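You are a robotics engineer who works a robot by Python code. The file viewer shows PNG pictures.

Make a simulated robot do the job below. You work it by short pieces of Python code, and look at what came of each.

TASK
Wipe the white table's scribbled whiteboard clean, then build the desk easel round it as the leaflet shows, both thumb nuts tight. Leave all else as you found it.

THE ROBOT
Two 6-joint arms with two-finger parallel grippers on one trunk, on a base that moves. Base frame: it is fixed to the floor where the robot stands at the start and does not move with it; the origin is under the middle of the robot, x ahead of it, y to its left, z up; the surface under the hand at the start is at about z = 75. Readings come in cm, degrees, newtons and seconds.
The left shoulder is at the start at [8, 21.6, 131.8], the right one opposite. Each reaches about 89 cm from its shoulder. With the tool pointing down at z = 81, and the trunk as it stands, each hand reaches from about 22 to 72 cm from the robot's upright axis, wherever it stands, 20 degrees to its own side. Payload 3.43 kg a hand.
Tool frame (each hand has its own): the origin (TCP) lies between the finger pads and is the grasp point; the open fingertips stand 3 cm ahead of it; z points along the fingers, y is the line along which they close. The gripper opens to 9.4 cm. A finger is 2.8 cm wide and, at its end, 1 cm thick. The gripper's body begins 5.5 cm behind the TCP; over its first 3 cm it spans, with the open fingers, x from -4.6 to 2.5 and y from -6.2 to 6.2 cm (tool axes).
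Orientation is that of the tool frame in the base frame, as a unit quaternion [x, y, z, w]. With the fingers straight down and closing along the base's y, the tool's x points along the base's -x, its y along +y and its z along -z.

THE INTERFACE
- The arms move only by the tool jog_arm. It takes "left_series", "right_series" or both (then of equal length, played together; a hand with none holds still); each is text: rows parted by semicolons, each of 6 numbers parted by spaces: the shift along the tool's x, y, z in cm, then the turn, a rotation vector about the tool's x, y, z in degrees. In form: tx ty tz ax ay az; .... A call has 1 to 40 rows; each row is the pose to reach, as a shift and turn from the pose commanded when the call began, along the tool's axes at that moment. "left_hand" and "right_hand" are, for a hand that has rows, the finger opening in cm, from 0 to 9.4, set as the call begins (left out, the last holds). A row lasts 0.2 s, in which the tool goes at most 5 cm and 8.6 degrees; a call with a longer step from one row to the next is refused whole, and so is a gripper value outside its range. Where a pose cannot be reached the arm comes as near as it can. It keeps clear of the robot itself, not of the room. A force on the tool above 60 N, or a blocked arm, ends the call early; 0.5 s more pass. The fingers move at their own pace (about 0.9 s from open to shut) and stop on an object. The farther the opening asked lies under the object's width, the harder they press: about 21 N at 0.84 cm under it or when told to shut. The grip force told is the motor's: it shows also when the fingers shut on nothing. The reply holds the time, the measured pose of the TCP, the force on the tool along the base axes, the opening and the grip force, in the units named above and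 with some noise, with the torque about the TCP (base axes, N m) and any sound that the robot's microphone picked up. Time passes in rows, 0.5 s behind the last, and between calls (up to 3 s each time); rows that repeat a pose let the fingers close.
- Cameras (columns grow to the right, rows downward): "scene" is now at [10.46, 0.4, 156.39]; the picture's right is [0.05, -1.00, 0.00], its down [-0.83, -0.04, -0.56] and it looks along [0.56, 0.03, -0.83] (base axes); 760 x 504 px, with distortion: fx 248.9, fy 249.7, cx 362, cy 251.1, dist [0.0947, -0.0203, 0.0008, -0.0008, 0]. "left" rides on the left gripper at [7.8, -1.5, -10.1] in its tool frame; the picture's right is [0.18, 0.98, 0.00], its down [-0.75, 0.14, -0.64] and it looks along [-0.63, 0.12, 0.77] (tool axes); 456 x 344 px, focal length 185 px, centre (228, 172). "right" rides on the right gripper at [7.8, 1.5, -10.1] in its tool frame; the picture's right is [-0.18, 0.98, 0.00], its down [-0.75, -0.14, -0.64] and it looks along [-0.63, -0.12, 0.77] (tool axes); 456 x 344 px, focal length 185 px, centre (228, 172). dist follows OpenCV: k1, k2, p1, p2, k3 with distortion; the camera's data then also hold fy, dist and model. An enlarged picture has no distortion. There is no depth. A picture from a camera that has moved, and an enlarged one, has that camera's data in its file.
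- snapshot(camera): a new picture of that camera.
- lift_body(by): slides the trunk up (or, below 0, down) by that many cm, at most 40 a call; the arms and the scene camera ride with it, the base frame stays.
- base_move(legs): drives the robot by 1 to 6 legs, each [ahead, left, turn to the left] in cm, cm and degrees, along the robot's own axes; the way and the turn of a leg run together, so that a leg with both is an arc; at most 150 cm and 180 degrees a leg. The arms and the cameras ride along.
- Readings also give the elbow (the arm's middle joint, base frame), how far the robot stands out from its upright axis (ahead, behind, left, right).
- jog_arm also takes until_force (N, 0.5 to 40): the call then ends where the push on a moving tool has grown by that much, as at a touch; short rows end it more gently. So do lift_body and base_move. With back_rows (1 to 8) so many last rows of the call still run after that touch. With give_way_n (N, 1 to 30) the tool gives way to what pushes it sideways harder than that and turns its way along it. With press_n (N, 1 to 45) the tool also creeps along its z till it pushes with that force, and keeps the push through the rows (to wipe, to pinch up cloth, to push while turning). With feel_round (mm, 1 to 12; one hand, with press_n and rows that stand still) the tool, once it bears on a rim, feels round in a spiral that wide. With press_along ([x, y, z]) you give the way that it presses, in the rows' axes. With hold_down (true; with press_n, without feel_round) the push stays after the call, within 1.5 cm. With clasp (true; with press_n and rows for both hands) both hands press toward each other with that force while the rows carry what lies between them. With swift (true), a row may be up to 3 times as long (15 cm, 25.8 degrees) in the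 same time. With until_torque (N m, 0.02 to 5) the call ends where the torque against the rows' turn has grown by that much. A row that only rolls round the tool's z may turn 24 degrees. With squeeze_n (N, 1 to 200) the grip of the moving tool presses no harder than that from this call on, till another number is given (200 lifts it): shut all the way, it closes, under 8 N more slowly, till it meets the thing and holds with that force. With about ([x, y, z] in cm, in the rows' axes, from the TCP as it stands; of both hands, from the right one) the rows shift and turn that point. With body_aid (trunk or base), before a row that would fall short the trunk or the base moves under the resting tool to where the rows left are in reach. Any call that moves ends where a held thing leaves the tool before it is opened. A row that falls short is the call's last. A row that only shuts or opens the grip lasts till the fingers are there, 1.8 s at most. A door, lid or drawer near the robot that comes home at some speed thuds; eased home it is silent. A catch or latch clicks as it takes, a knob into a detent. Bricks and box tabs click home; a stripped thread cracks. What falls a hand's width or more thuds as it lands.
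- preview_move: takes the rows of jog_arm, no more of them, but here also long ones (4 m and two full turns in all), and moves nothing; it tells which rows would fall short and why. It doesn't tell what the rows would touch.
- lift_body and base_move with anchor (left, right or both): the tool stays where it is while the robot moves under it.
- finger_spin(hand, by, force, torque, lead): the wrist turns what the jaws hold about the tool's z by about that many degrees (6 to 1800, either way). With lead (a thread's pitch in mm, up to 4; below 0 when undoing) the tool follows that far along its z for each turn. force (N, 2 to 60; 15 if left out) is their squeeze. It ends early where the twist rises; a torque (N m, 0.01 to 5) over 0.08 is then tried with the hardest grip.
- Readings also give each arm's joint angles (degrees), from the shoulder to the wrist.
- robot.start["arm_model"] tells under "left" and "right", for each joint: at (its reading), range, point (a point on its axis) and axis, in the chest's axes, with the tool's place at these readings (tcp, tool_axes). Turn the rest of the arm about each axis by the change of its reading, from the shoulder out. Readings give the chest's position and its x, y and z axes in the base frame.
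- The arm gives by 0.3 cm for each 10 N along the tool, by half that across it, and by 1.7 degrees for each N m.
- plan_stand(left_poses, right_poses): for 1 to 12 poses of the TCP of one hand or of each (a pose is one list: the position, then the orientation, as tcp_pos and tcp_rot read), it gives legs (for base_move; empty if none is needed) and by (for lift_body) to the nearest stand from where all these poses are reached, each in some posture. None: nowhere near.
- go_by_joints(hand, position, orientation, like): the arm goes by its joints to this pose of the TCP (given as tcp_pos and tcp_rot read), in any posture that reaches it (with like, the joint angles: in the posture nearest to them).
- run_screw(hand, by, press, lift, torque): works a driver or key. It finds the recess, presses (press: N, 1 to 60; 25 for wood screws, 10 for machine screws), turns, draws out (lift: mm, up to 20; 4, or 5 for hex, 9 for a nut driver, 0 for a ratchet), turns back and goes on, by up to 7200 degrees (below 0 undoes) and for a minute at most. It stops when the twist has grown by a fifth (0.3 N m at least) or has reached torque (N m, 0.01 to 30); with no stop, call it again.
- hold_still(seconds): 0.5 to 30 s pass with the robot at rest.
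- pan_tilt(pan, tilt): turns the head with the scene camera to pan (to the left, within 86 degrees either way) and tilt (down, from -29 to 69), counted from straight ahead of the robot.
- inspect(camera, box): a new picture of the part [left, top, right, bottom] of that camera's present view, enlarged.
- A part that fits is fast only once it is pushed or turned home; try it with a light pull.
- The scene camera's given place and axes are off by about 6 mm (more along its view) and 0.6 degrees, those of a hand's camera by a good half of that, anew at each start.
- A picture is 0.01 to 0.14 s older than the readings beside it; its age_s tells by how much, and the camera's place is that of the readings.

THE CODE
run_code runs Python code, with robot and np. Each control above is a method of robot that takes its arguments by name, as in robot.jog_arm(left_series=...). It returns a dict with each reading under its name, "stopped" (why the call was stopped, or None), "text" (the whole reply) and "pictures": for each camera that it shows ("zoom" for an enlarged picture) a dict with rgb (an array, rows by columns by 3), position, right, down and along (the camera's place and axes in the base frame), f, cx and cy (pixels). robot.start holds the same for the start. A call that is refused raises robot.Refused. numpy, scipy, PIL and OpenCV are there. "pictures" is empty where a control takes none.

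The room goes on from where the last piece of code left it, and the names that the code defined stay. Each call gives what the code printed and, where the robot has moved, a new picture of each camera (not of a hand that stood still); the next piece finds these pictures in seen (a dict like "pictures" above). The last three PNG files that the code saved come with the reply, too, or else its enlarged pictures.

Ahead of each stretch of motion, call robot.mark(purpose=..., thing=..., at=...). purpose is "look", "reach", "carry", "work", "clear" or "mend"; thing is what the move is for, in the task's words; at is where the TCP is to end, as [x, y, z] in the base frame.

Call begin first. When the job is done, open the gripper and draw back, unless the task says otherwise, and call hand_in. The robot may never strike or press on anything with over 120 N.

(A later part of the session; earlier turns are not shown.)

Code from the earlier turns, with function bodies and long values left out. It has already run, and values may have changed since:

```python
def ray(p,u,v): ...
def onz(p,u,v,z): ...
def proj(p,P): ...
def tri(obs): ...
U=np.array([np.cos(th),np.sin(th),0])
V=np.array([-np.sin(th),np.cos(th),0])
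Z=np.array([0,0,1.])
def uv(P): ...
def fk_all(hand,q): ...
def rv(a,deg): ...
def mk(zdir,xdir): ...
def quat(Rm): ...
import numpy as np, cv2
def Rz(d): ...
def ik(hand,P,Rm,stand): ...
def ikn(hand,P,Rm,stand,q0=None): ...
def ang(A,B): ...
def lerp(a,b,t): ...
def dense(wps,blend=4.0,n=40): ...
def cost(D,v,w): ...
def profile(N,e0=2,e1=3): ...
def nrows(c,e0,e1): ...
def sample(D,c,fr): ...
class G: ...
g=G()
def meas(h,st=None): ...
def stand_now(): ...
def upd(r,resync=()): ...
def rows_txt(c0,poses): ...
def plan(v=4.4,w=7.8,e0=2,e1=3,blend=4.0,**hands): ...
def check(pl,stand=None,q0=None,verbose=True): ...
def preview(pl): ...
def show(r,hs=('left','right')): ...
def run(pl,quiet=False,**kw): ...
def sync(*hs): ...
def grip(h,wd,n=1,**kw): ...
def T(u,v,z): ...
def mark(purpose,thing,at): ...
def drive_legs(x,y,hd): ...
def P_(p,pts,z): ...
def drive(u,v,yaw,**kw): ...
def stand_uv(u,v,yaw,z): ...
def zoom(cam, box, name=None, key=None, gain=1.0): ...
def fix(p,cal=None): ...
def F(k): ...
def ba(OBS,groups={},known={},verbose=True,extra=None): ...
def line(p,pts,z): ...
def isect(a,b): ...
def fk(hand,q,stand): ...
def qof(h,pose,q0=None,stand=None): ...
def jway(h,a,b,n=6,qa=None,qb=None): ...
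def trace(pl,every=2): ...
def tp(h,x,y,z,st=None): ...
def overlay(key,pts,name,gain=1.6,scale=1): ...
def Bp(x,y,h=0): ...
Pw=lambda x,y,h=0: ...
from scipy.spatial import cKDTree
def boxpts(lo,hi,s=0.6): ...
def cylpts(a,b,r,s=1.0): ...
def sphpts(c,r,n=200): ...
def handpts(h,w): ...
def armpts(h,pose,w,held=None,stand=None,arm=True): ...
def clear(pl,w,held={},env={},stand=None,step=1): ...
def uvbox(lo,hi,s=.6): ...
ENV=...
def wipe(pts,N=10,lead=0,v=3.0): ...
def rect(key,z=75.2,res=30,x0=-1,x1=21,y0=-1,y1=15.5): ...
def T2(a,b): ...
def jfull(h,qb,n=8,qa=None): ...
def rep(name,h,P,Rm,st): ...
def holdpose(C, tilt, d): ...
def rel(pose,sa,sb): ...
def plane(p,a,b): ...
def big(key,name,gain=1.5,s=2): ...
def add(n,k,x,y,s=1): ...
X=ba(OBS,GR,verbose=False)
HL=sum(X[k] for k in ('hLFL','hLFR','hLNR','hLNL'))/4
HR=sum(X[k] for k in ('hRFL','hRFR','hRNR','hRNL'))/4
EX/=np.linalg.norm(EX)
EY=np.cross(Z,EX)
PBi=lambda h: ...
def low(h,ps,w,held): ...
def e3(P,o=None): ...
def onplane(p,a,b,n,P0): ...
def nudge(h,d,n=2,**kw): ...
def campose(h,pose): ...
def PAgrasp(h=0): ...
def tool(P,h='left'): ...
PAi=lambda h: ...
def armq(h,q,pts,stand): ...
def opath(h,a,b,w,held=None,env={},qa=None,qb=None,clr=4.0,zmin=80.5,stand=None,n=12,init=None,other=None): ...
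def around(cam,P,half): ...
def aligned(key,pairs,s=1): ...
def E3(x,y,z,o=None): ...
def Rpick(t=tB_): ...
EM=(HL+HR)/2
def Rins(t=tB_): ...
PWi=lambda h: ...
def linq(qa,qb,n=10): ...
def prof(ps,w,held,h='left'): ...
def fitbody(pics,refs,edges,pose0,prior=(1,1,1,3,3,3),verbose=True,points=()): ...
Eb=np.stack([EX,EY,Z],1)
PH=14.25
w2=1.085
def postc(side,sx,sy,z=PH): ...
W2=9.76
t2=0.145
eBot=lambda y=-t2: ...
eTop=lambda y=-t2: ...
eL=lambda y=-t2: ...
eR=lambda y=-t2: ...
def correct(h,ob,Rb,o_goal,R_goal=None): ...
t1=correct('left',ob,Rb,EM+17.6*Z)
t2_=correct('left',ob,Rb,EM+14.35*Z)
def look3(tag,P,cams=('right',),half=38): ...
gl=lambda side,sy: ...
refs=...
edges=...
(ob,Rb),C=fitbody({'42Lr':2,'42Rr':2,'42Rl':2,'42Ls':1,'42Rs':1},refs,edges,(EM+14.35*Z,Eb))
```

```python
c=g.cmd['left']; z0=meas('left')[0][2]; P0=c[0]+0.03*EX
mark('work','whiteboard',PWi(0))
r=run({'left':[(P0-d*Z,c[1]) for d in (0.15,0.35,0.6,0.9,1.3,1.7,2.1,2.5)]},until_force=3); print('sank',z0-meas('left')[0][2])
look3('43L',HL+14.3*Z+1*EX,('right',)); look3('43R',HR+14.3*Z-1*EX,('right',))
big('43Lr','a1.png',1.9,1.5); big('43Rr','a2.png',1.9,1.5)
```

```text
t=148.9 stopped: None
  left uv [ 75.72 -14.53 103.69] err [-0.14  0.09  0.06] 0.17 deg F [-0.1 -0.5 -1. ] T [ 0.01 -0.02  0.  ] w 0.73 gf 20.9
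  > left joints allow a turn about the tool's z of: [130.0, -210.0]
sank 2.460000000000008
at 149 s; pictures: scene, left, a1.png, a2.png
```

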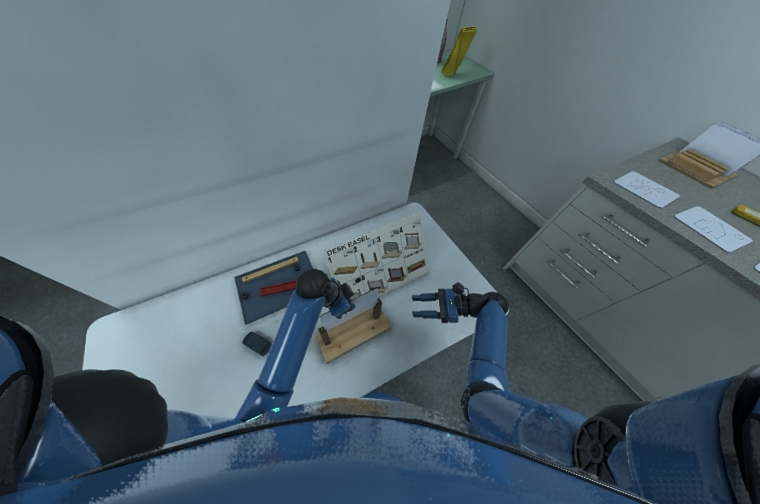

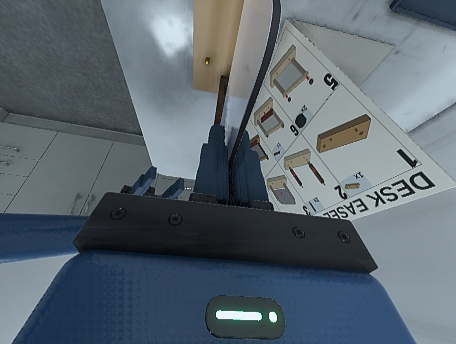

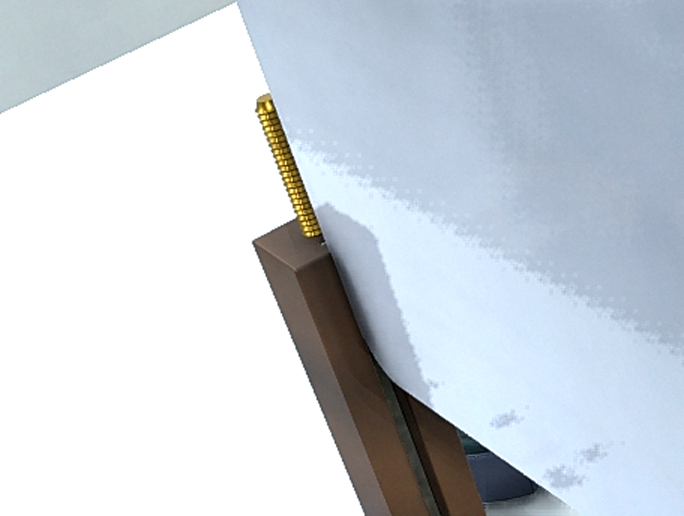

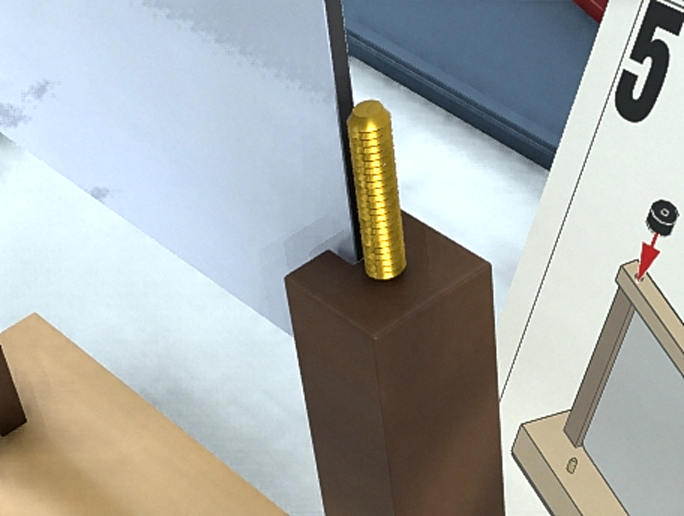

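```python
c=g.cmd['left']; z0=meas('left')[0][2]
dR=rv(EX,0.3)@rv(EY,0.35); piv=EM+11.85*Z
P1=piv+dR@(c[0]-piv); R1=dR@c[1]
rows=[lerp(c,(P1,R1),min(1,d/3.)) for d in np.arange(1.5,10.6,1.5)]
rows=[(p-d*Z,Rm) for (p,Rm),d in zip(rows,np.arange(1.5,10.6,1.5))]+[(P1-d*Z,R1) for d in (11.2,11.6,11.9,12.2,12.5)]
r=run({'left':rows},until_force=7); print('sank',z0-meas('left')[0][2])
zoom('right',[140,15,300,175],None,'r44'); big('r44','a1.png',1.9)
zoom('scene',around('scene',EM+8*Z,50),None,'s44',1.4); big('s44','a3.png',1.5,1.5)
```

```text
t=154.8 stopped: stopped in row 12 (left hand): the force on the tool changed by as much as was asked; the commanded pose now lies on the row's line, as far along as the tool got
  left uv [ 75.79 -14.77  91.85] err [0. 0. 0.] 0.00 deg F [ 0.8 -0.9  1.7] T [-0.04  0.02 -0.02] w 0.73 gf 21.3
  > left joints allow a turn about the tool's z of: [130.0, -210.0]
  > stopped in row 12 (left hand): the force on the tool changed by as much as was asked; the commanded pose now lies on the row's line, as far along as the tool got
sank 11.840000000000003
at 155 s; pictures: scene, left, a1.png, a3.png
```

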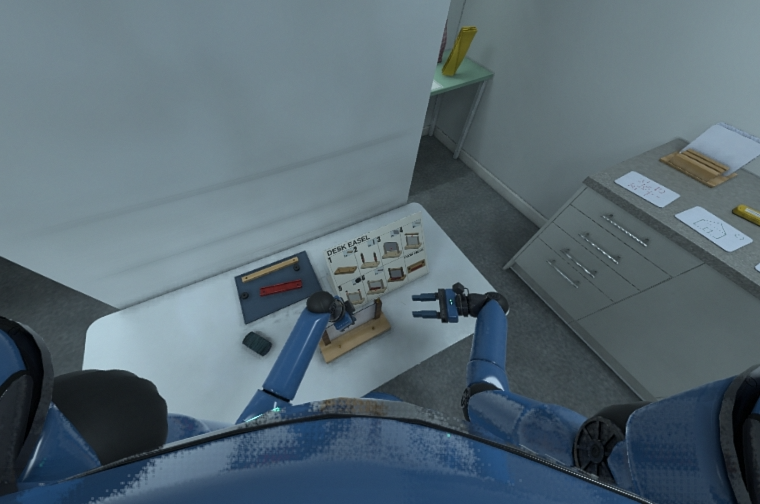

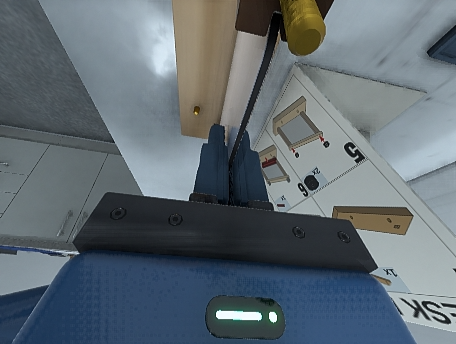

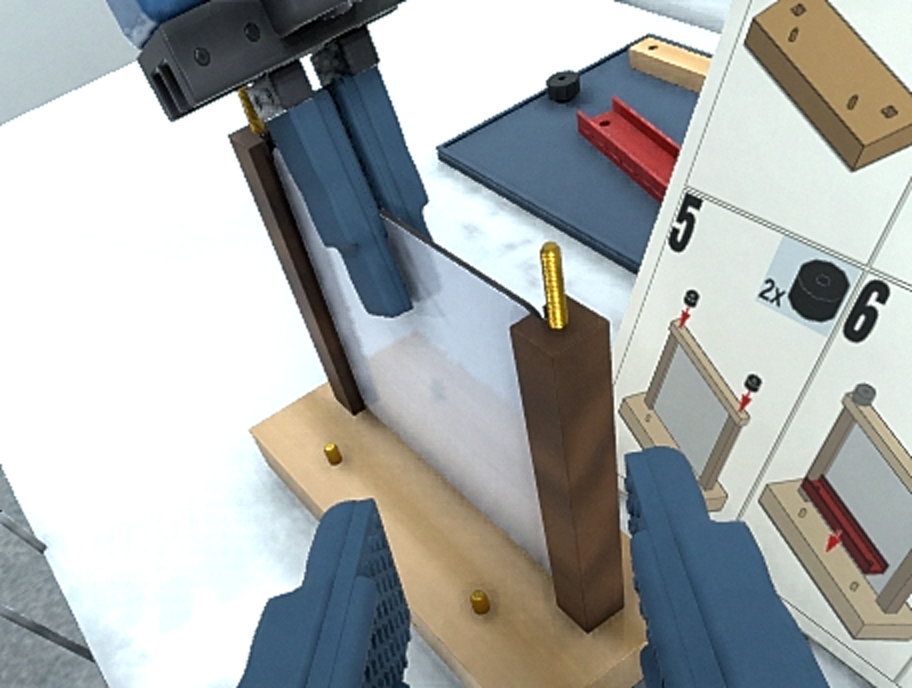

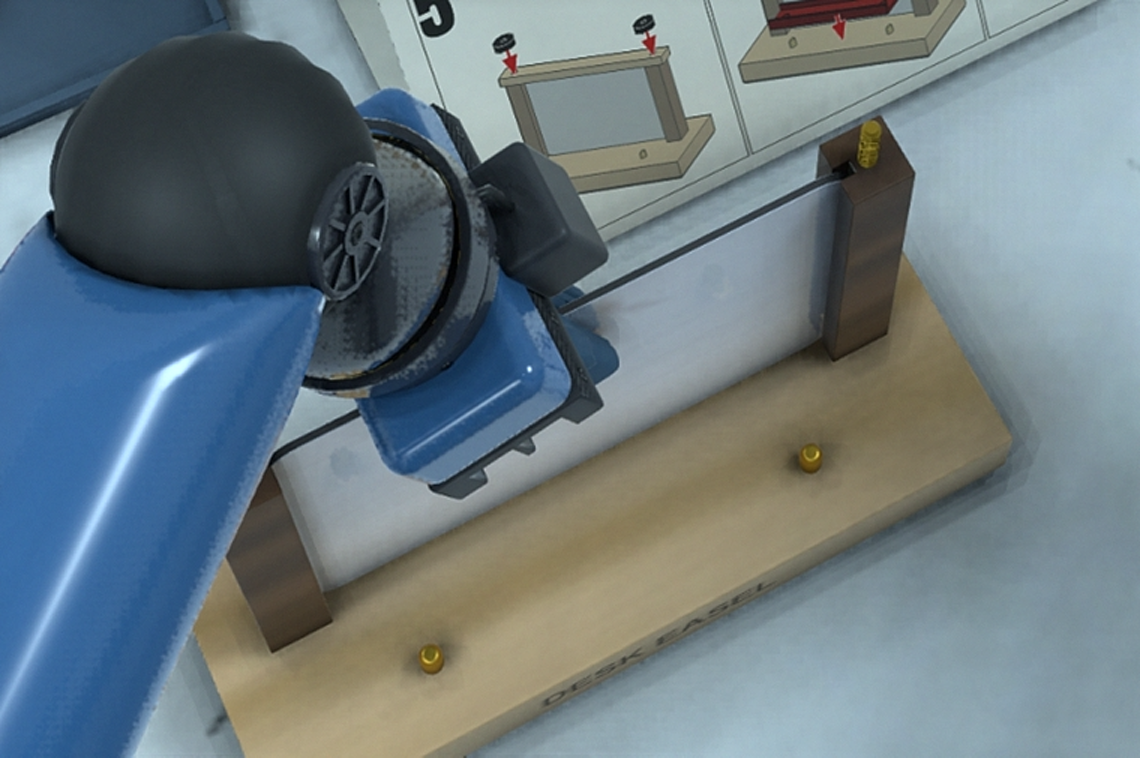

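```python
sn=stand_now(); print(sn)
ENV['panel']=boxpts([-9.8,-.15,0],[9.8,.15,14.15])@Eb.T+EM; ENV.pop('board',None)
barL,barR=X['barL'],X['barR']; BRC=(barL+barR)/2; BRA=(barL-barR)/np.linalg.norm(barL-barR); print(uv(BRC),uv(BRA),np.linalg.norm(barL-barR))
Rbar=mk(-Z,BRA); Pbar=BRC+3.0*BRA; Pbar[2]=78.95
low_=sn[:3]+(sn[3]-22,)
rep('bar','left',Pbar,Rbar,low_); rep('right anchored','right',*g.cmd['right'],low_)
c=g.cmd['left']; up=(c[0]+6*Z,c[1]); pre=(Pbar+(22+3.2)*Z,Rbar)
OB={k:ENV[k] for k in ('postA','postB','leaflet','panel','wall')}
wp=opath('left',up,pre,3.6,None,OB,qb=[20,50,0,40,0,-90,-82],clr=4.5,zmin=82)
pl=plan(left=[up+(3,)]+wp+[pre],e1=3); pl['left']=[c]*3+pl['left']
check(pl); trace(pl); clear(pl,{'left':3.6,'right':4.4},{},ENV); preview(pl)
```

```text
(37.72, -8.72, np.float64(-41.20532773168423), 150.36)
[116.42   5.17  77.04] [ 0.01  1.   -0.  ] 20.828629831897285
bar [(array([ 24.,  48.,   0.,  36.,  -0., -83., -86.]), 23, 'elb', array([ 85.,  11., 107.]))]
right anchored [(array([  24.,    5.,    0.,  111.,   82., -117.,  111.]), -2, 'elb', array([ 39., -29.,  93.])), (array([ 24.,   5.,   0., 111., -98., 117., -69.]), -2, 'elb', array([ 39., -29.,  93.]))]
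opath cost 103 [  9.  -5.  17.   3. -17.  -6.   1.  -0.   1.   0.  -0.  -0.]
left 18 rows; margin 9.7 at row 10; jump 10.1; elbow z min 114.0; end q [ 24.  46.   0.  45.   0. -91. -86.]
left (76,-15,92) (76,-15,92) (76,-15,96) (82,-12,100) (89,-8,102) (97,-4,102) (104,0,102) (112,4,103) (116,7,104)
clearance {'left z': (88.54, 2), 'left leaflet': (6.76, 8), 'left wall': (2.82, 17), 'left postB': (2.48, 0), 'left postA': (7.93, 2), 'left panel': (1.42, 0)}
every row is in reach
at 155 s; pictures: scene
```

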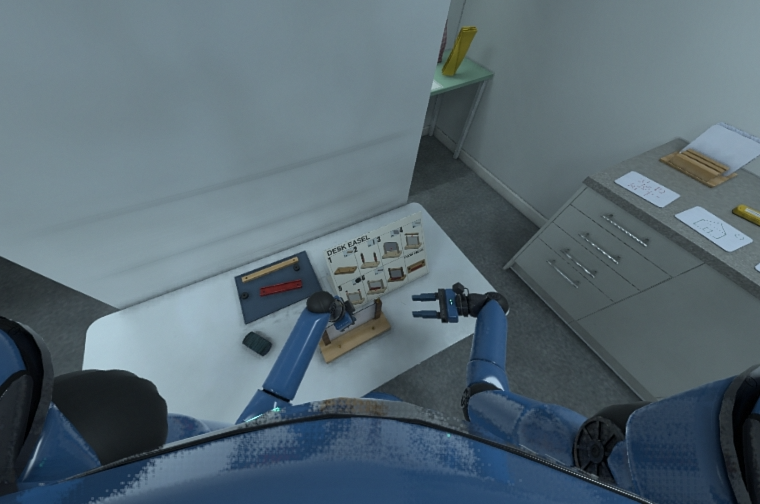

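```python
print('table back edge',[uv(onz(F('s1tray'),*q,75.05)) for q in [(0,11),(758,38)]],[uv(onz(F('l27'),a/2,b/2,75.05)) for a,b in [(262,0),(120,650)]])
lookR=(T(66.5,-37,103),mk(Rz(56)@U*np.cos(np.radians(22))-Z*np.sin(np.radians(22)),Z))
cp=campose('right',lookR); print([proj(cp,q).round(0) for q in (HR+17*Z,HL+17*Z)])
cr=g.cmd['right']
pl=plan(left=[up+(3,)]+wp+[pre],right=[lookR],e1=3); pl={'left':[c]*3+pl['left'],'right':[cr]*3+pl['right']}
check(pl); clear(pl,{'left':3.6,'right':4.4},{},ENV)
clear({'left':[(pre[0]-22*Z,Rbar)],'right':[(lookR[0]-22*Z,lookR[1])]},{'left':3.6,'right':4.4},{},ENV,stand=low_)
```

```text
table back edge [array([125.01,  25.42,  75.05]), array([124.76, -17.93,  75.05])] [array([125.12, -29.85,  75.05]), array([125.16,  12.43,  75.05])]
[array([241., 105.]), array([171.,  54.])]
left 18 rows; margin 9.7 at row 10; jump 10.1; elbow z min 114.0; end q [ 24.  46.   0.  45.   0. -91. -86.]
right 18 rows; margin 6.2 at row 17; jump 1.7; elbow z min 114.2; end q [  25.    1.    0.   90.   67. -109.   82.]
clearance {'left z': (88.54, 2), 'left leaflet': (6.76, 8), 'left wall': (2.82, 17), 'left postB': (2.48, 0), 'left postA': (7.93, 2), 'left panel': (1.42, 0), 'right z': (94.32, 0)}
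clearance {'left z': (79.15, 0), 'left wall': (2.82, 0), 'left tray': (1.35, 0), 'left nut1': (8.46, 0), 'right z': (78.58, 0), 'right base': (5.37, 0), 'right postA': (9.37, 0), 'right table': (4.86, 0)}
at 155 s; pictures: none, as the robot has not moved
```

```python
mark('clear','whiteboard',up[0])
r=run({h_:ps[:6] for h_,ps in pl.items()},left_hand=3.6,quiet=True) if False else None
mark('reach','top bar',Pbar)
r=run(pl,left_hand=3.6)
zoom('scene',around('scene',EM+8*Z,50),None,'s45',1.4); big('s45','a3.png',1.5,1.5)
def lift(by,**kw):
    r=upd(robot.lift_body(by=by,**kw),('left','right')); show(r); print(stand_now())
    if r['stopped']: raise RuntimeError('lift stopped')
    return r
r=lift(-22)
zoom('left',[120,0,350,215],None,'l46'); big('l46','a1.png',1.7)
```

```text
t=159.4 stopped: None
  left uv [116.39   7.91 104.31] err [-0.13 -0.24  0.16] 0.16 deg F [ 0.7 -0.3 -1.1] T [-0.02  0.    0.01] w 3.6 gf 0.0
  right uv [ 66.3  -37.1  103.01] err [-0.22 -0.05  0.01] 0.31 deg F [-0.4  0.3 -0.1] T [0.01 0.   0.  ] w 4.45 gf 0.1
  > left joints allow a turn about the tool's z of: [80.0, -250.0]
  > right joints allow a turn about the tool's z of: [90.0, -250.0]
t=162.5 stopped: None
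  left uv [116.33   7.9   82.4 ] err [0. 0. 0.] 0.00 deg F [-0.2  0.5  0.6] T [0.01 0.01 0.01] w 3.6 gf 0.0
  right uv [ 66.46 -37.    81.05] err [0. 0. 0.] 0.00 deg F [ 0.9 -0.1 -0.5] T [0.   0.04 0.  ] w 4.45 gf 0.1
(37.71, -8.65, np.float64(-41.209102196609756), 128.48)
at 162 s; pictures: scene, right, left, a3.png, a1.png
```

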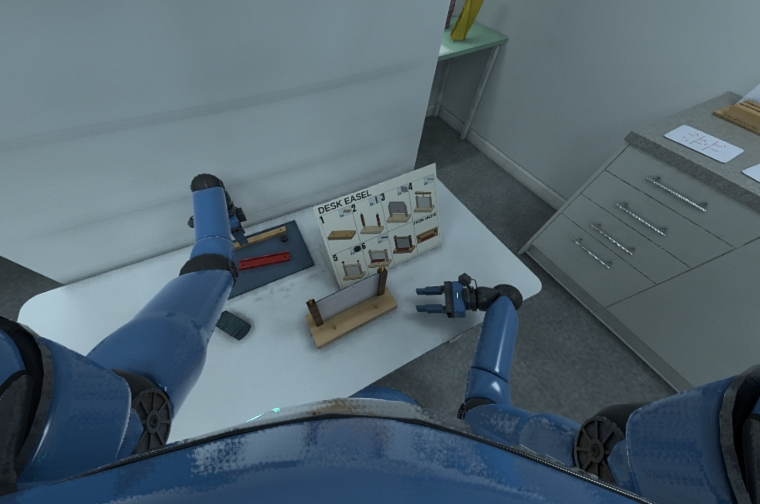

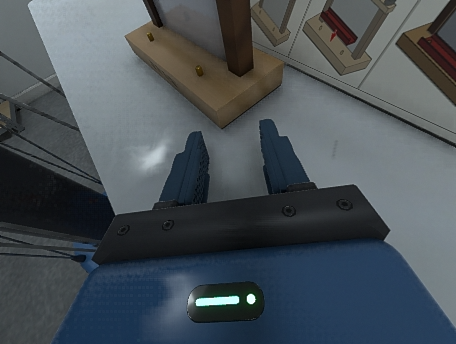

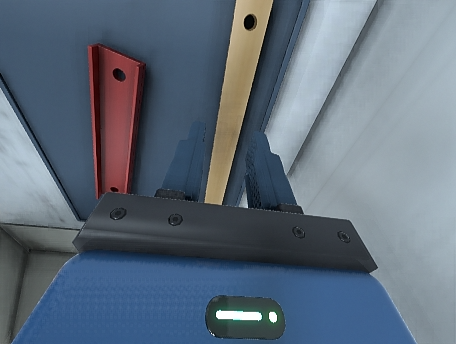

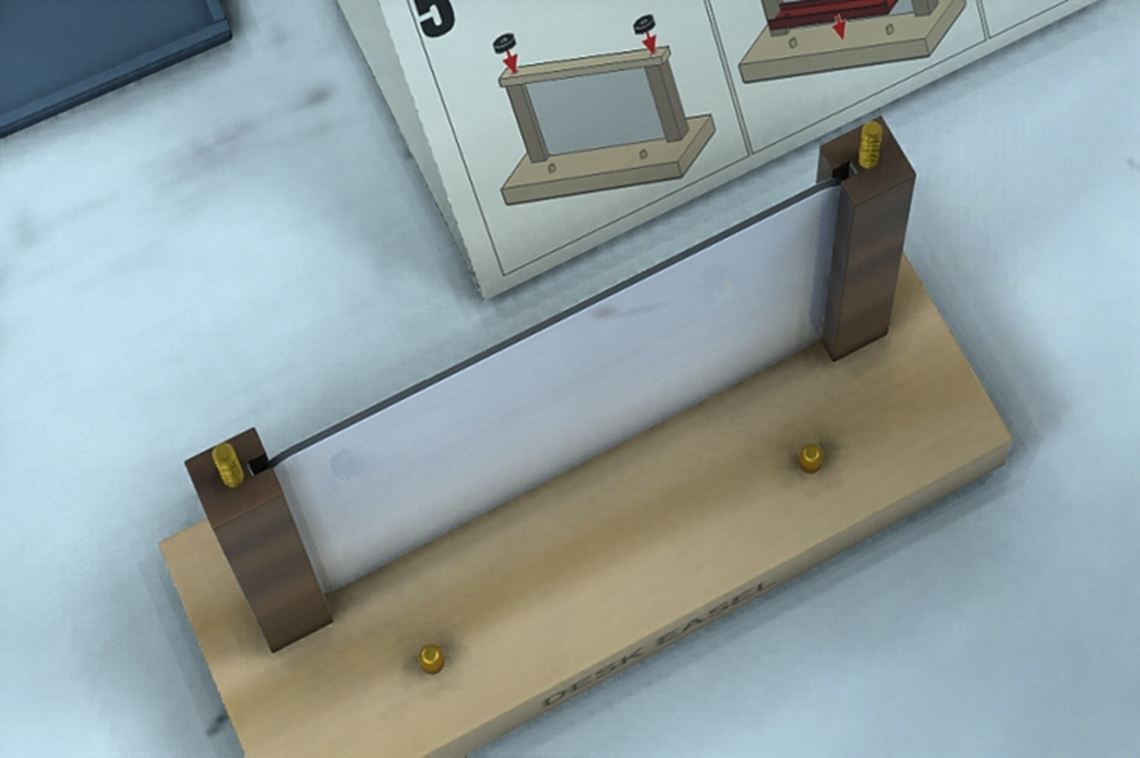

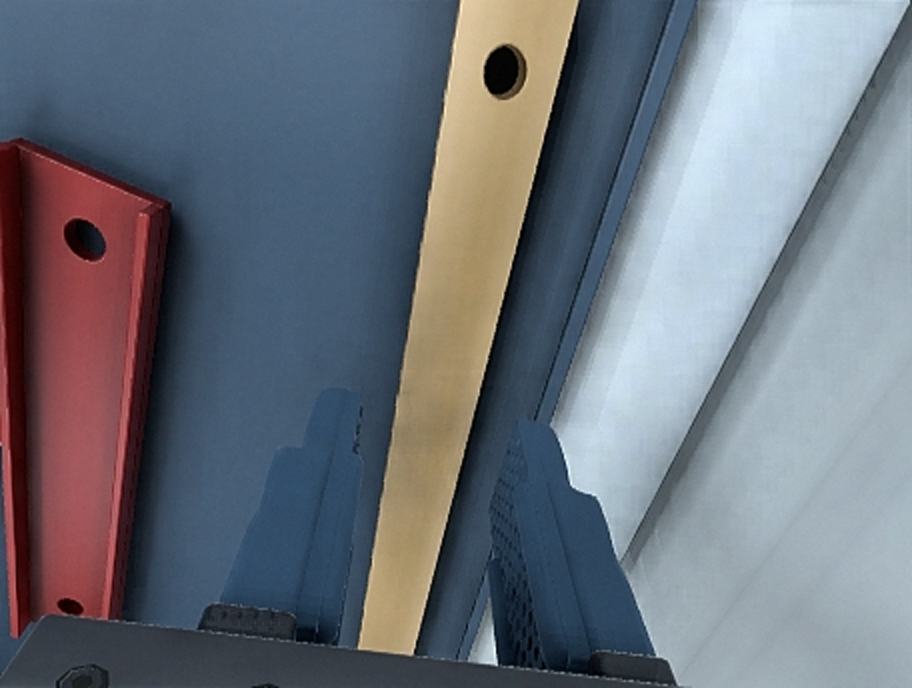

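```python
p=F('l46'); e_=[onz(p,a/2,b/2,77.04) for a,b in [(459,0),(358,650),(577,0),(414,652)]]; print([tool(P) for P in e_],'hole',tool(onz(p,505/2,71/2,77.04)),uv(onz(p,505/2,71/2,77.04)))
d=(e_[0]+e_[2]-e_[1]-e_[3]); d/=np.linalg.norm(d); mid=(e_[0]+e_[1]+e_[2]+e_[3])/4; print(uv(d),uv(mid))
print('ledge holes',uv(onz(p,85/2,239/2,76.22)),uv(onz(p,70/2,606/2,76.22)))
hole=onz(p,505/2,71/2,77.04); Rbar=mk(-Z,d); Pbar=hole-7.3*d-0.07*U; Pbar[2]=78.92; print(uv(Pbar))
assert np.linalg.norm((Pbar-g.cmd['left'][0])[:2])<0.8
mark('reach','top bar',Pbar)
r=run(plan(left=[(Pbar+2.2*Z,Rbar,1),(Pbar,Rbar)],v=1.6,e0=1,e1=2))
r=grip('left',0); GBar=meas('left')
zoom('left',[170,0,330,121],None,'l47'); big('l47','a1.png',1.7)
```

```text
[array([ 8.38, -0.91,  5.36]), array([-10.86,  -0.85,   5.37]), array([8.79, 1.31, 5.35]), array([-10.57,   1.36,   5.36])] hole [7.52 0.23 5.36] [116.64  15.41  77.04]
[0.01 1.   0.  ] [116.53   6.83  77.04]
ledge holes [107.22  10.46  76.22] [104.02  -3.27  76.22]
[116.5    8.11  78.92]
t=163.8 stopped: None
  left uv [116.53   8.21  78.85] err [ 0.05  0.09 -0.07] 0.37 deg F [-0.3  0.6 -0.8] T [ 0.01 -0.03  0.05] w 3.6 gf 0.0
  > left joints allow a turn about the tool's z of: [80.0, -250.0]
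t=164.5 stopped: None
  left uv [116.55   8.2   78.85] err [ 0.07  0.08 -0.07] 0.43 deg F [0.6 0.1 0.4] T [-0.03 -0.01  0.02] w 2.12 gf 21.3
  > left joints allow a turn about the tool's z of: [80.0, -250.0]
at 165 s; pictures: scene, left, a1.png
```

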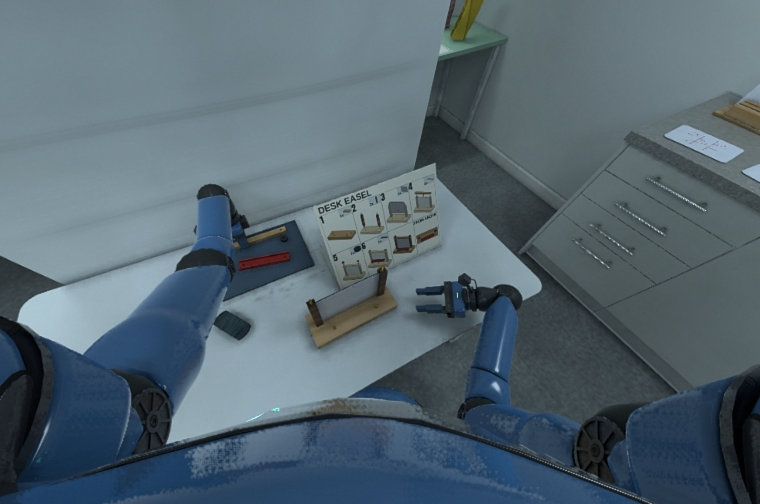

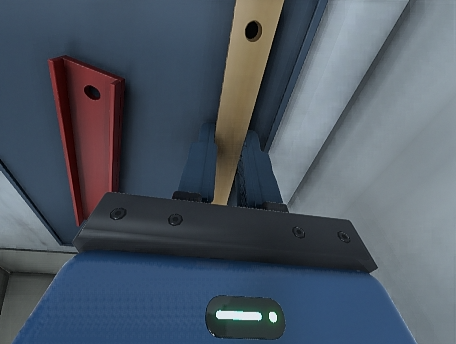

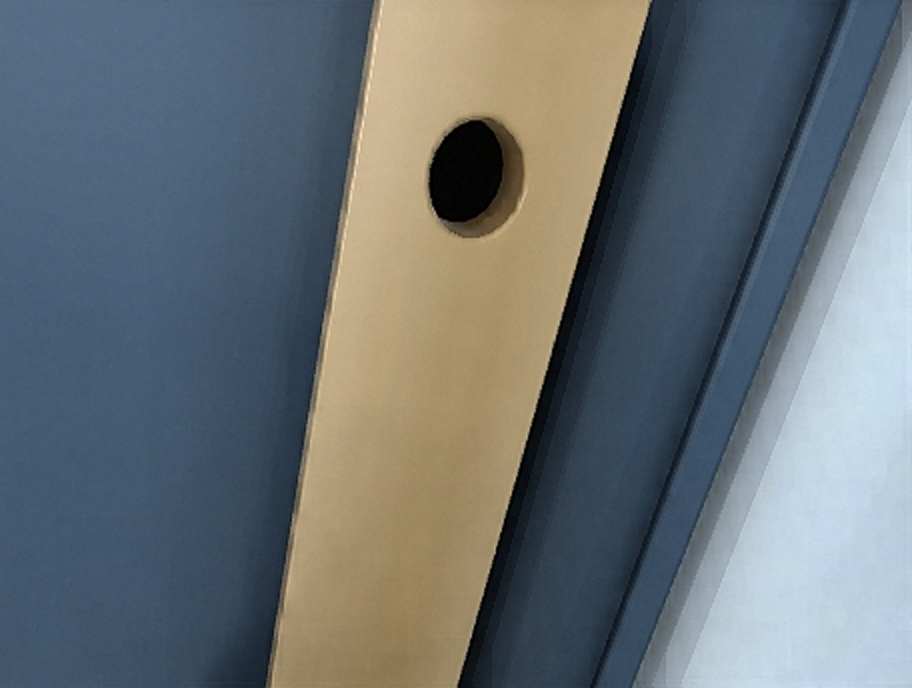

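```python
p=F('l47'); hl_t=tool(onz(p,477/2,177/2,77.04)); print('hole in tool',hl_t,'dia',np.linalg.norm(onz(p,428/2,177/2,77.04)-onz(p,526/2,177/2,77.04)))
TH=1.4; hl_t[1]=0
bo_t=hl_t+np.array([-10.4,0,TH])     # middle of the bar's underside
barT=boxpts([-12.2,-1.08,-TH],[12.2,1.08,0])+bo_t
RTi=mk(-Z,-EX); PTi=lambda h: EM+h*Z-RTi@bo_t
mark('carry','top bar',PTi(17.3))
r=lift(21.8)
zoom('left',[170,0,330,121],None,'l48'); big('l48','a1.png',1.7,1)
c=g.cmd['left']; t1=(PTi(19.5),RTi); tgt=(PTi(17.5),RTi)
wp=opath('left',c,t1,2.1,barT,OB,qb=[-20,0,0,110,0,-110,-35],clr=4.5,zmin=82,other=armpts('right',g.cmd['right'],4.4),init=[10,-10,15,0,0,0]+[0]*6)
pl=plan(left=wp+[t1+(2,),tgt],e1=4)
check(pl); trace(pl); clear(pl,{'left':2.1,'right':4.4},{'left':barT},ENV); preview(pl); print(low('left',pl['left'],2.1,barT))
```

```text
hole in tool [7.32 0.09 1.84] dia 0.8929082458791185
t=167.8 stopped: None
  left uv [116.51   8.17 100.48] err [0. 0. 0.] 0.00 deg F [ 0.6  0.4 -1.6] T [ 0.02  0.   -0.01] w 2.12 gf 21.3
  right uv [ 66.55 -37.06 102.77] err [0. 0. 0.] 0.00 deg F [ 0.3 -1.1  1. ] T [-0.01  0.    0.  ] w 4.45 gf 0.0
(37.75, -8.81, np.float64(-41.209102196609756), 150.2)
opath cost 107 [ 15. -13.  25.  -1. -13. -18.  -1.   1.   0.  -0.  -2.   2.]
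left 15 rows; margin 4.0 at row 7; jump 13.9; elbow z min 113.8; end q [ -24.   -4.    0.  111.   -0. -107.  -35.]
left (115,8,100) (108,7,100) (100,6,101) (93,3,101) (87,-3,101) (81,-9,101) (76,-12,101) (76,-13,99)
clearance {'hands': (10.01, 13), 'left z': (95.77, 14), 'left leaflet': (3.81, 6), 'left wall': (4.08, 0), 'left postB': (0.56, 14), 'left postA': (0.56, 14), 'left panel': (3.35, 14)}
every row is in reach
[96.9, 96.6, 96.6, 96.8, 97.1, 97.5, 97.8, 98.0, 98.1, 98.1, 98.0, 97.9, 97.7, 96.6, 95.8]
at 168 s; pictures: scene, right, left, a1.png
```

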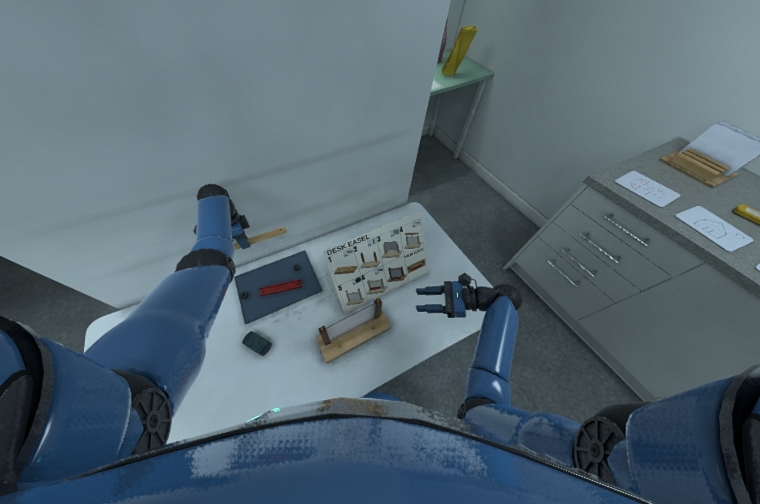

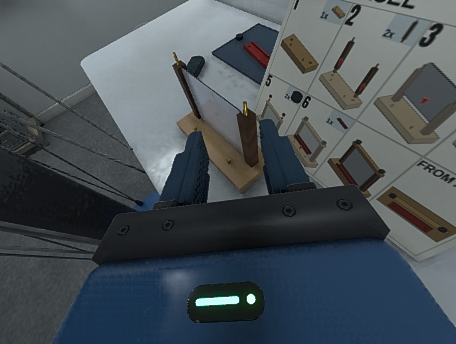

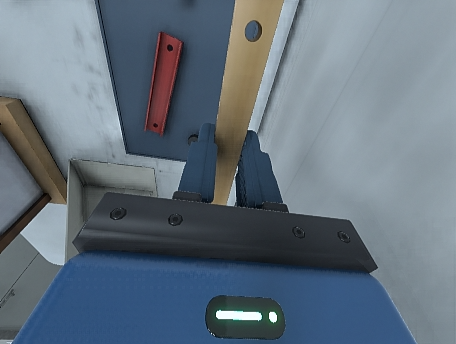

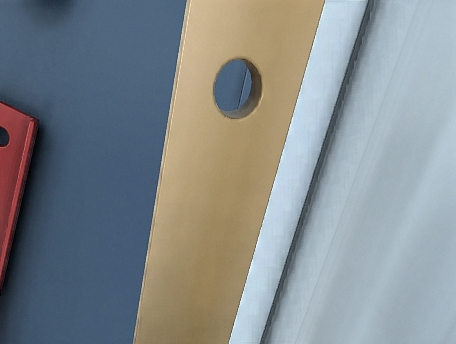

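```python
pl=plan(left=wp+[t1+(2,),(PTi(17.6),RTi)],v=3.8,e1=4)
r=run(pl)
zoom('left',[215,0,291,57],None,'l49'); big('l49','a1.png',1.7)
zoom('right',around('right',HR+17*Z,38),None,'r49R'); big('r49R','a2.png',1.9)
zoom('right',around('right',HL+17*Z,38),None,'r49L')
zoom('scene',around('scene',EM+16*Z,45),None,'s49',1.4); big('s49','a3.png',1.5,1.5)
```

```text
t=171.3 stopped: None
  left uv [ 75.46 -12.69  99.28] err [-0.08 -0.01  0.17] 0.25 deg F [ 0.2 -0.3 -0.4] T [-0.03 -0.01  0.02] w 2.12 gf 20.8
  > left joints allow a turn about the tool's z of: [130.0, -200.0]
at 171 s; pictures: scene, left, a1.png, a2.png, a3.png
```

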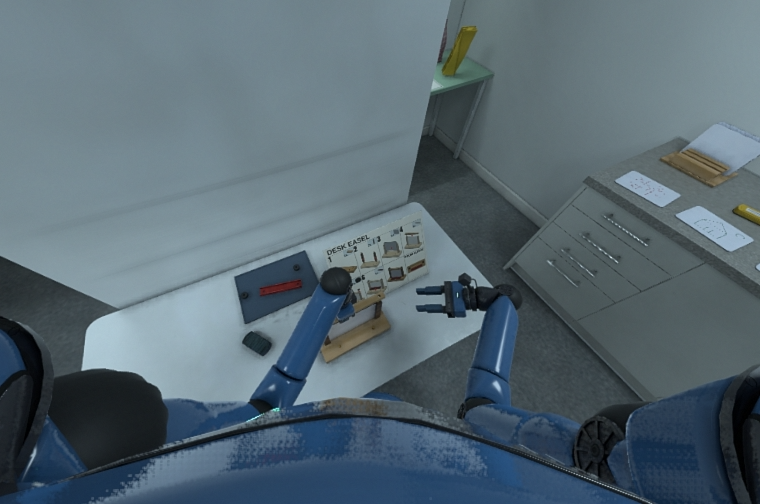

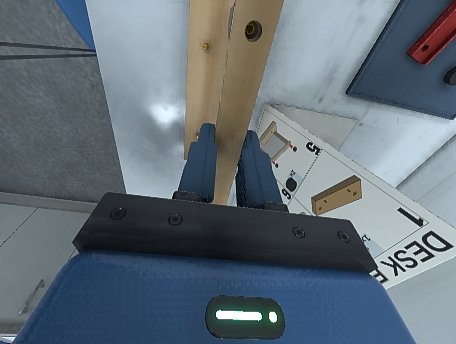

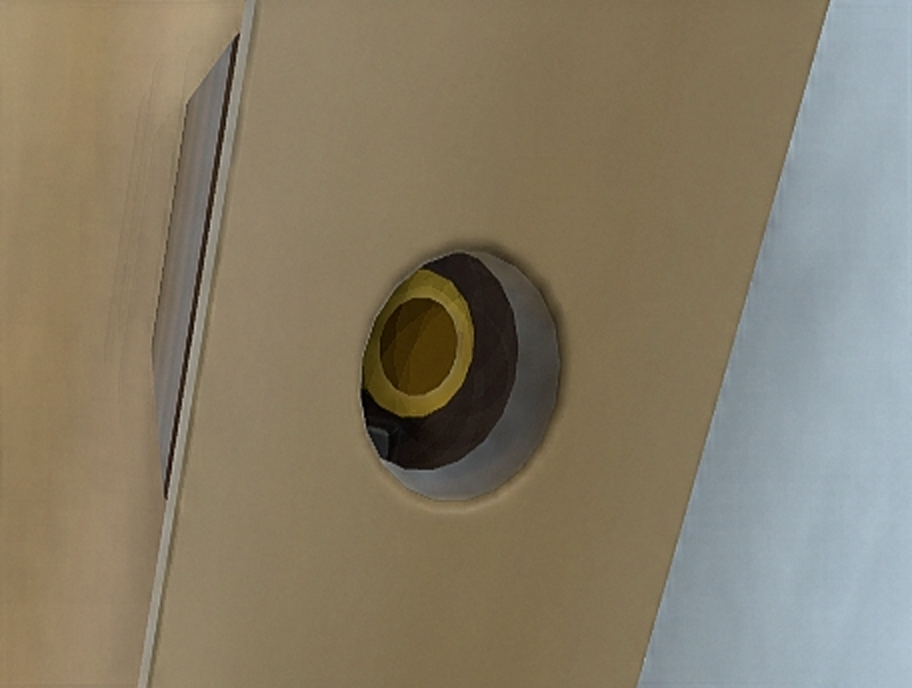

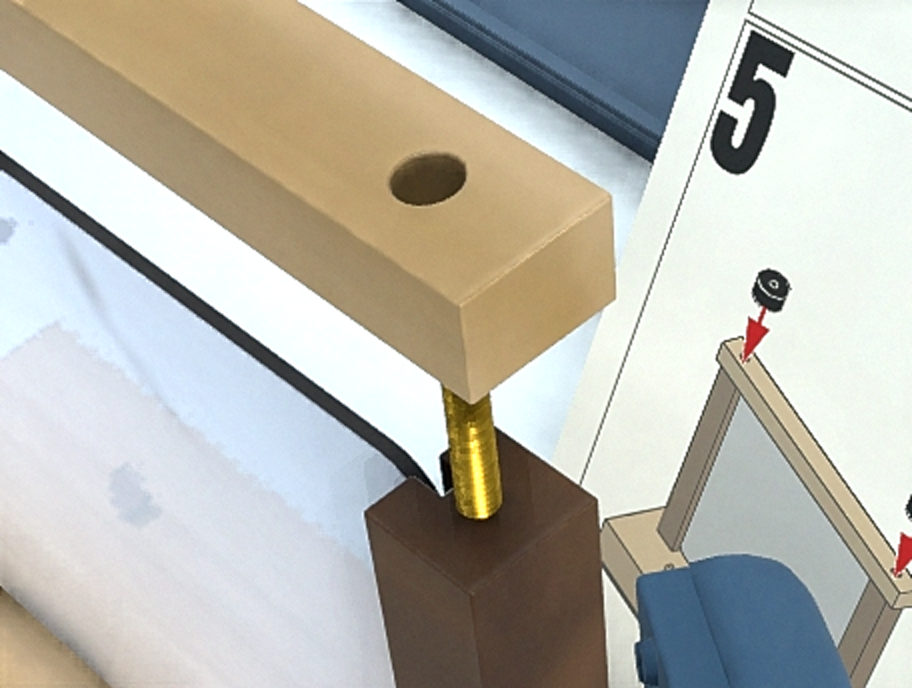

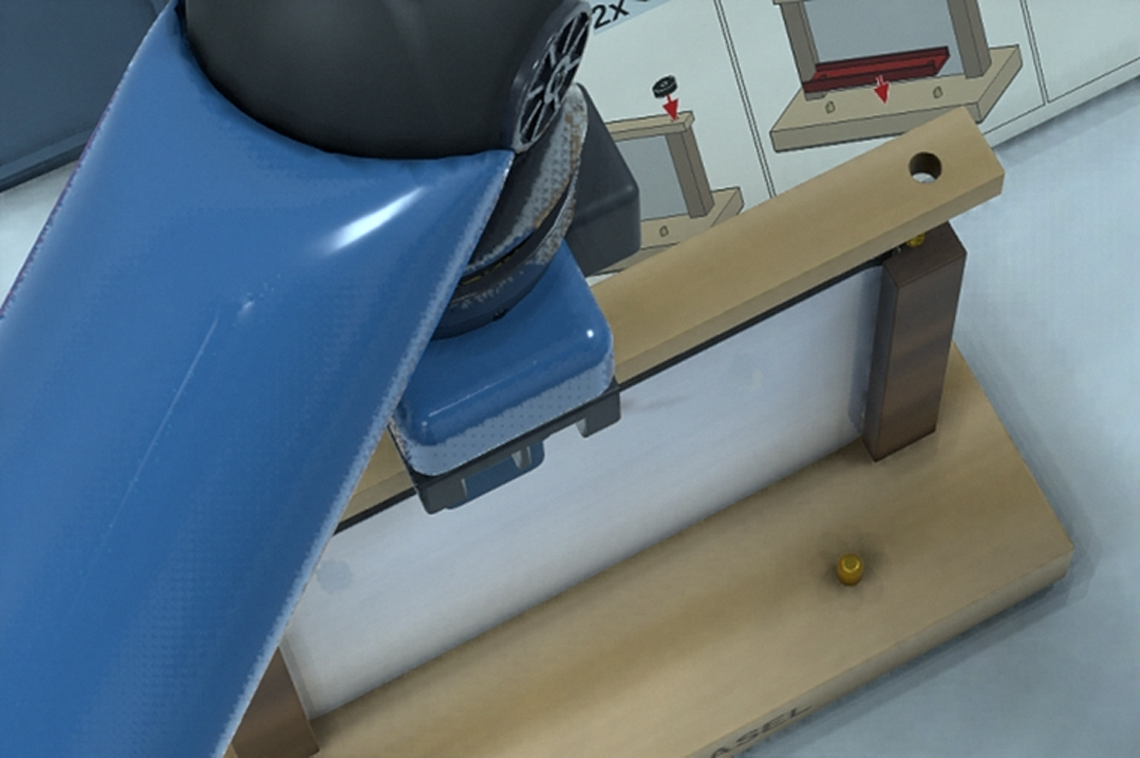

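```python
p=F('l49'); zt=meas('left')[0][2]-1.84
dl=e3(onz(p,461/2,375/2,zt))-e3(onz(p,419/2,346/2,HL[2]+16.7)); print('left hole - stud',dl)
pr_=aligned('r49R',[((365,513),postc('R',-1,-1)),((473,594),postc('R',1,-1)),((597,497),postc('R',1,1))],2)
ps_=aligned('s49',[((899,285),postc('R',-1,-1)),((966,252),postc('R',1,-1))],1.5)
Ph,e=tri([(pr_,428/2,179/2),(ps_,925/1.5,167/1.5)]); dr=e3(Ph,HR); print('right hole',dr,e)
print('corners',[e3(tri([(pr_,a/2,b/2),(ps_,c_/1.5,d_/1.5)])[0],HR) for a,b,c_,d_ in [(459,305,1004,174),(611,194,965,106),(470,405,1001,195)]])
```

```text
left hole - stud [ 0.01 -0.05  2.47]
r49R shift [-0.11 -0.06  0.  ] res [0.05, 0.02, 0.04]
s49 shift [-0.12  0.04  0.  ] res [0.04, 0.04]
right hole [-0.04 -0.16 19.23] [0.03, 0.03]
corners [array([ 1.7 , -1.26, 19.22]), array([ 1.75,  0.86, 19.27]), array([ 1.71, -1.28, 17.87])]
at 171 s; pictures: none, as the robot has not moved
```

```python
c=g.cmd['left']; z0=meas('left')[0][2]; dR=Rz(0.3); piv=EM.copy()
P1=piv+dR@(c[0]-piv)+0.105*EY+0.015*EX; R1=dR@c[1]
mark('work','top bar',PTi(14.25))
r=run({'left':[(P1-d*Z,R1) for d in (0.3,0.7,1.0,1.3,1.7,2.2,2.7,3.2,3.5,3.8,4.1)]},until_force=6); print('sank',z0-meas('left')[0][2])
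zoom('left',[215,0,291,57],None,'l50'); big('l50','a1.png',1.7,1.5)
zoom('right',[150,30,290,136],None,'r50'); big('r50','a2.png',1.9)
```

```text
t=174.1 stopped: stopped in row 11 (left hand): the force on the tool changed by as much as was asked; the commanded pose now lies on the row's line, as far along as the tool got
  left uv [ 75.63 -12.73  95.8 ] err [0. 0. 0.] 0.00 deg F [-0.3 -0.3  0.9] T [0.09 0.05 0.01] w 2.12 gf 20.8
  > left joints allow a turn about the tool's z of: [130.0, -200.0]
  > stopped in row 11 (left hand): the force on the tool changed by as much as was asked; the commanded pose now lies on the row's line, as far along as the tool got
sank 3.480000000000004
at 174 s; pictures: scene, left, a1.png, a2.png
```

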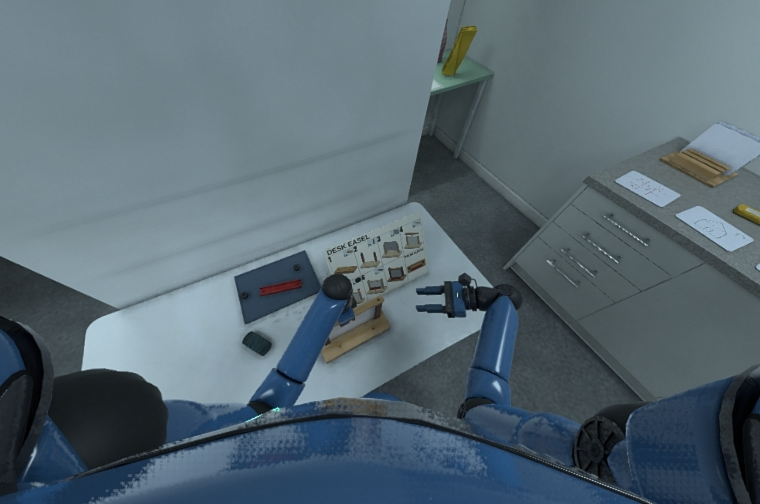

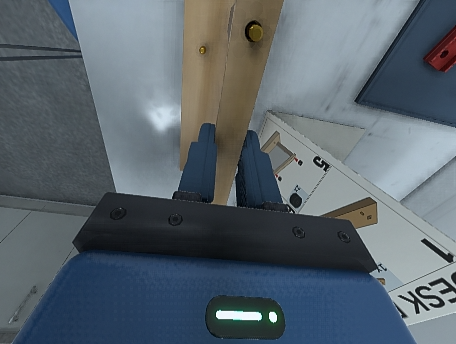

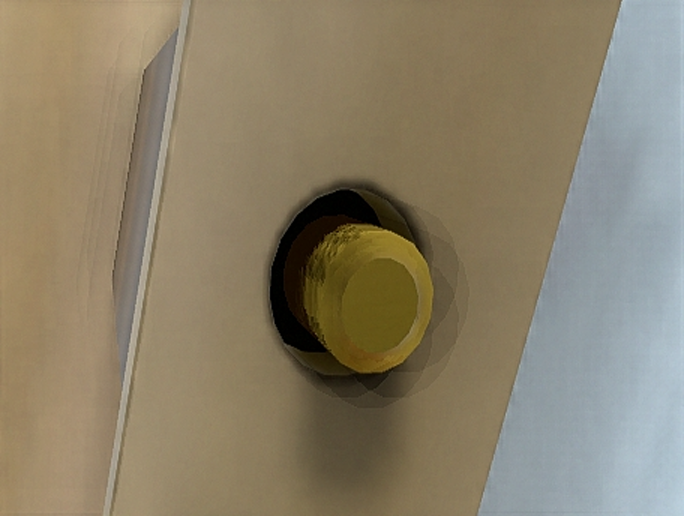

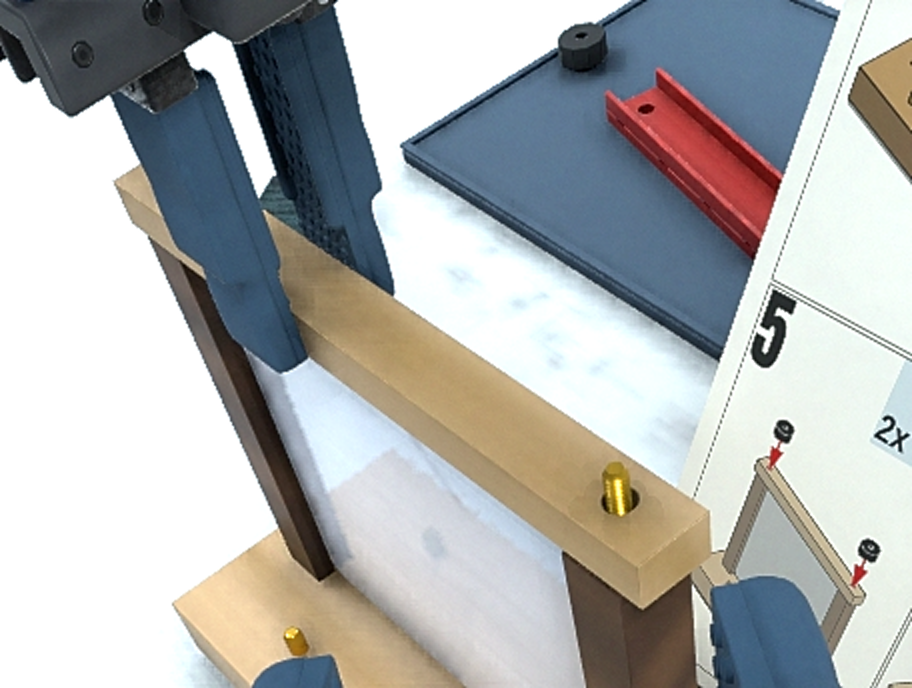

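```python
# thread pitch from the earlier close view
p=aligned('42Rr',[((367,372),postc('R',-1,-1)),((486,450),postc('R',1,-1)),((644,351),postc('R',1,1))],2)
dv=p['position']-HR; dv[2]=0; dv/=np.linalg.norm(dv); sd=np.cross(Z,dv)
zs=np.linspace(14.45,16.3,400); im=p['rgb'].astype(np.float32).mean(2)
for off in (-0.15,0,0.15):
    uvp=np.array([proj(p,HR+z*Z+0.26*dv+off*sd) for z in zs]); s=cv2.remap(im,uvp[:,:1].astype(np.float32),uvp[:,1:].astype(np.float32),cv2.INTER_LINEAR).ravel(); s=(s-s.mean())*np.hanning(len(s))
    ps_=np.linspace(0.07,0.2,300); A=[abs((s*np.exp(2j*np.pi*zs/q)).sum()) for q in ps_]; print('pitch cm',ps_[np.argmax(A)].round(3))
def flats(p,c,pts,z,s=1):
    a=[np.arctan2((onz(p,x/s,y/s,z)-c)@V,(onz(p,x/s,y/s,z)-c)@U) for x,y in pts]; r=[np.linalg.norm(onz(p,x/s,y/s,z)-c) for x,y in pts]
    m=np.degrees(np.angle(np.mean(np.exp(10j*np.array(a)))))/10; return (m+18+18)%36-18,np.round(r,2)
p=F('r12b'); c2=onz(p,104/2,497/2,77.17); print('nut2 flat normal (deg from u)',flats(p,c2,[(88,377),(155,401),(203,458),(211,529),(180,585),(121,604),(53,589),(5,536)],77.17,2))
p=F('r11L'); c1=onz(p,191/2,81/2,77.17); print('nut1',flats(p,c1,[(180,16),(227,30),(258,66),(264,110),(243,143),(203,150),(158,135),(123,101),(118,55),(140,22)],77.17,2))
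ENV['bar']=boxpts([-12.2,-1.08,14.25],[12.2,1.08,15.65])@Eb.T+EM
for back in (0,4,6):
    pr=(g.cmd['right'][0]-back*g.cmd['right'][1][:,2],g.cmd['right'][1]); tr=cKDTree(armpts('right',pr,4.4))
    print(back,[round(float(tr.query(armpts('left',(HR+19*Z,mk(-Z,Rz(a)@U)),3.6))[0].min()),1) for a in range(0,360,30)])
rep('nutR','left',HR+22.5*Z,mk(-Z,V),stand_now()); rep('nutL','left',HL+22.5*Z,mk(-Z,V),stand_now())
```

```text
42Rr shift [-0.31 -0.33  0.  ] res [0.05, 0.03, 0.02]
pitch cm 0.1
pitch cm 0.102
pitch cm 0.1
nut2 flat normal (deg from u) (np.float64(6.247422430473254), array([1.36, 1.36, 1.37, 1.34, 1.36, 1.36, 1.45, 1.42]))
nut1 (np.float64(10.998154860012363), array([1.31, 1.38, 1.39, 1.41, 1.44, 1.37, 1.36, 1.42, 1.37, 1.38]))
0 [3.3, 4.4, 5.9, 3.8, 3.3, 4.7, 4.3, 3.8, 3.7, 5.3, 4.4, 4.4]
4 [7.0, 8.0, 9.6, 7.4, 7.0, 8.4, 7.0, 5.0, 5.0, 7.9, 8.0, 8.1]
6 [8.8, 9.8, 11.5, 9.2, 8.9, 10.2, 8.4, 6.3, 6.2, 9.3, 9.9, 9.9]
nutR [(array([ -34.,   15.,    0.,   91.,   -0., -106.,  -26.]), 9, 'elb', array([ 62.,   2., 116.]))]
nutL [(array([ -15.,  -12.,    0.,  122.,   -0., -110.,  -45.]), 5, 'elb', array([ 53.,  17., 114.]))]
at 174 s; pictures: none, as the robot has not moved
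```

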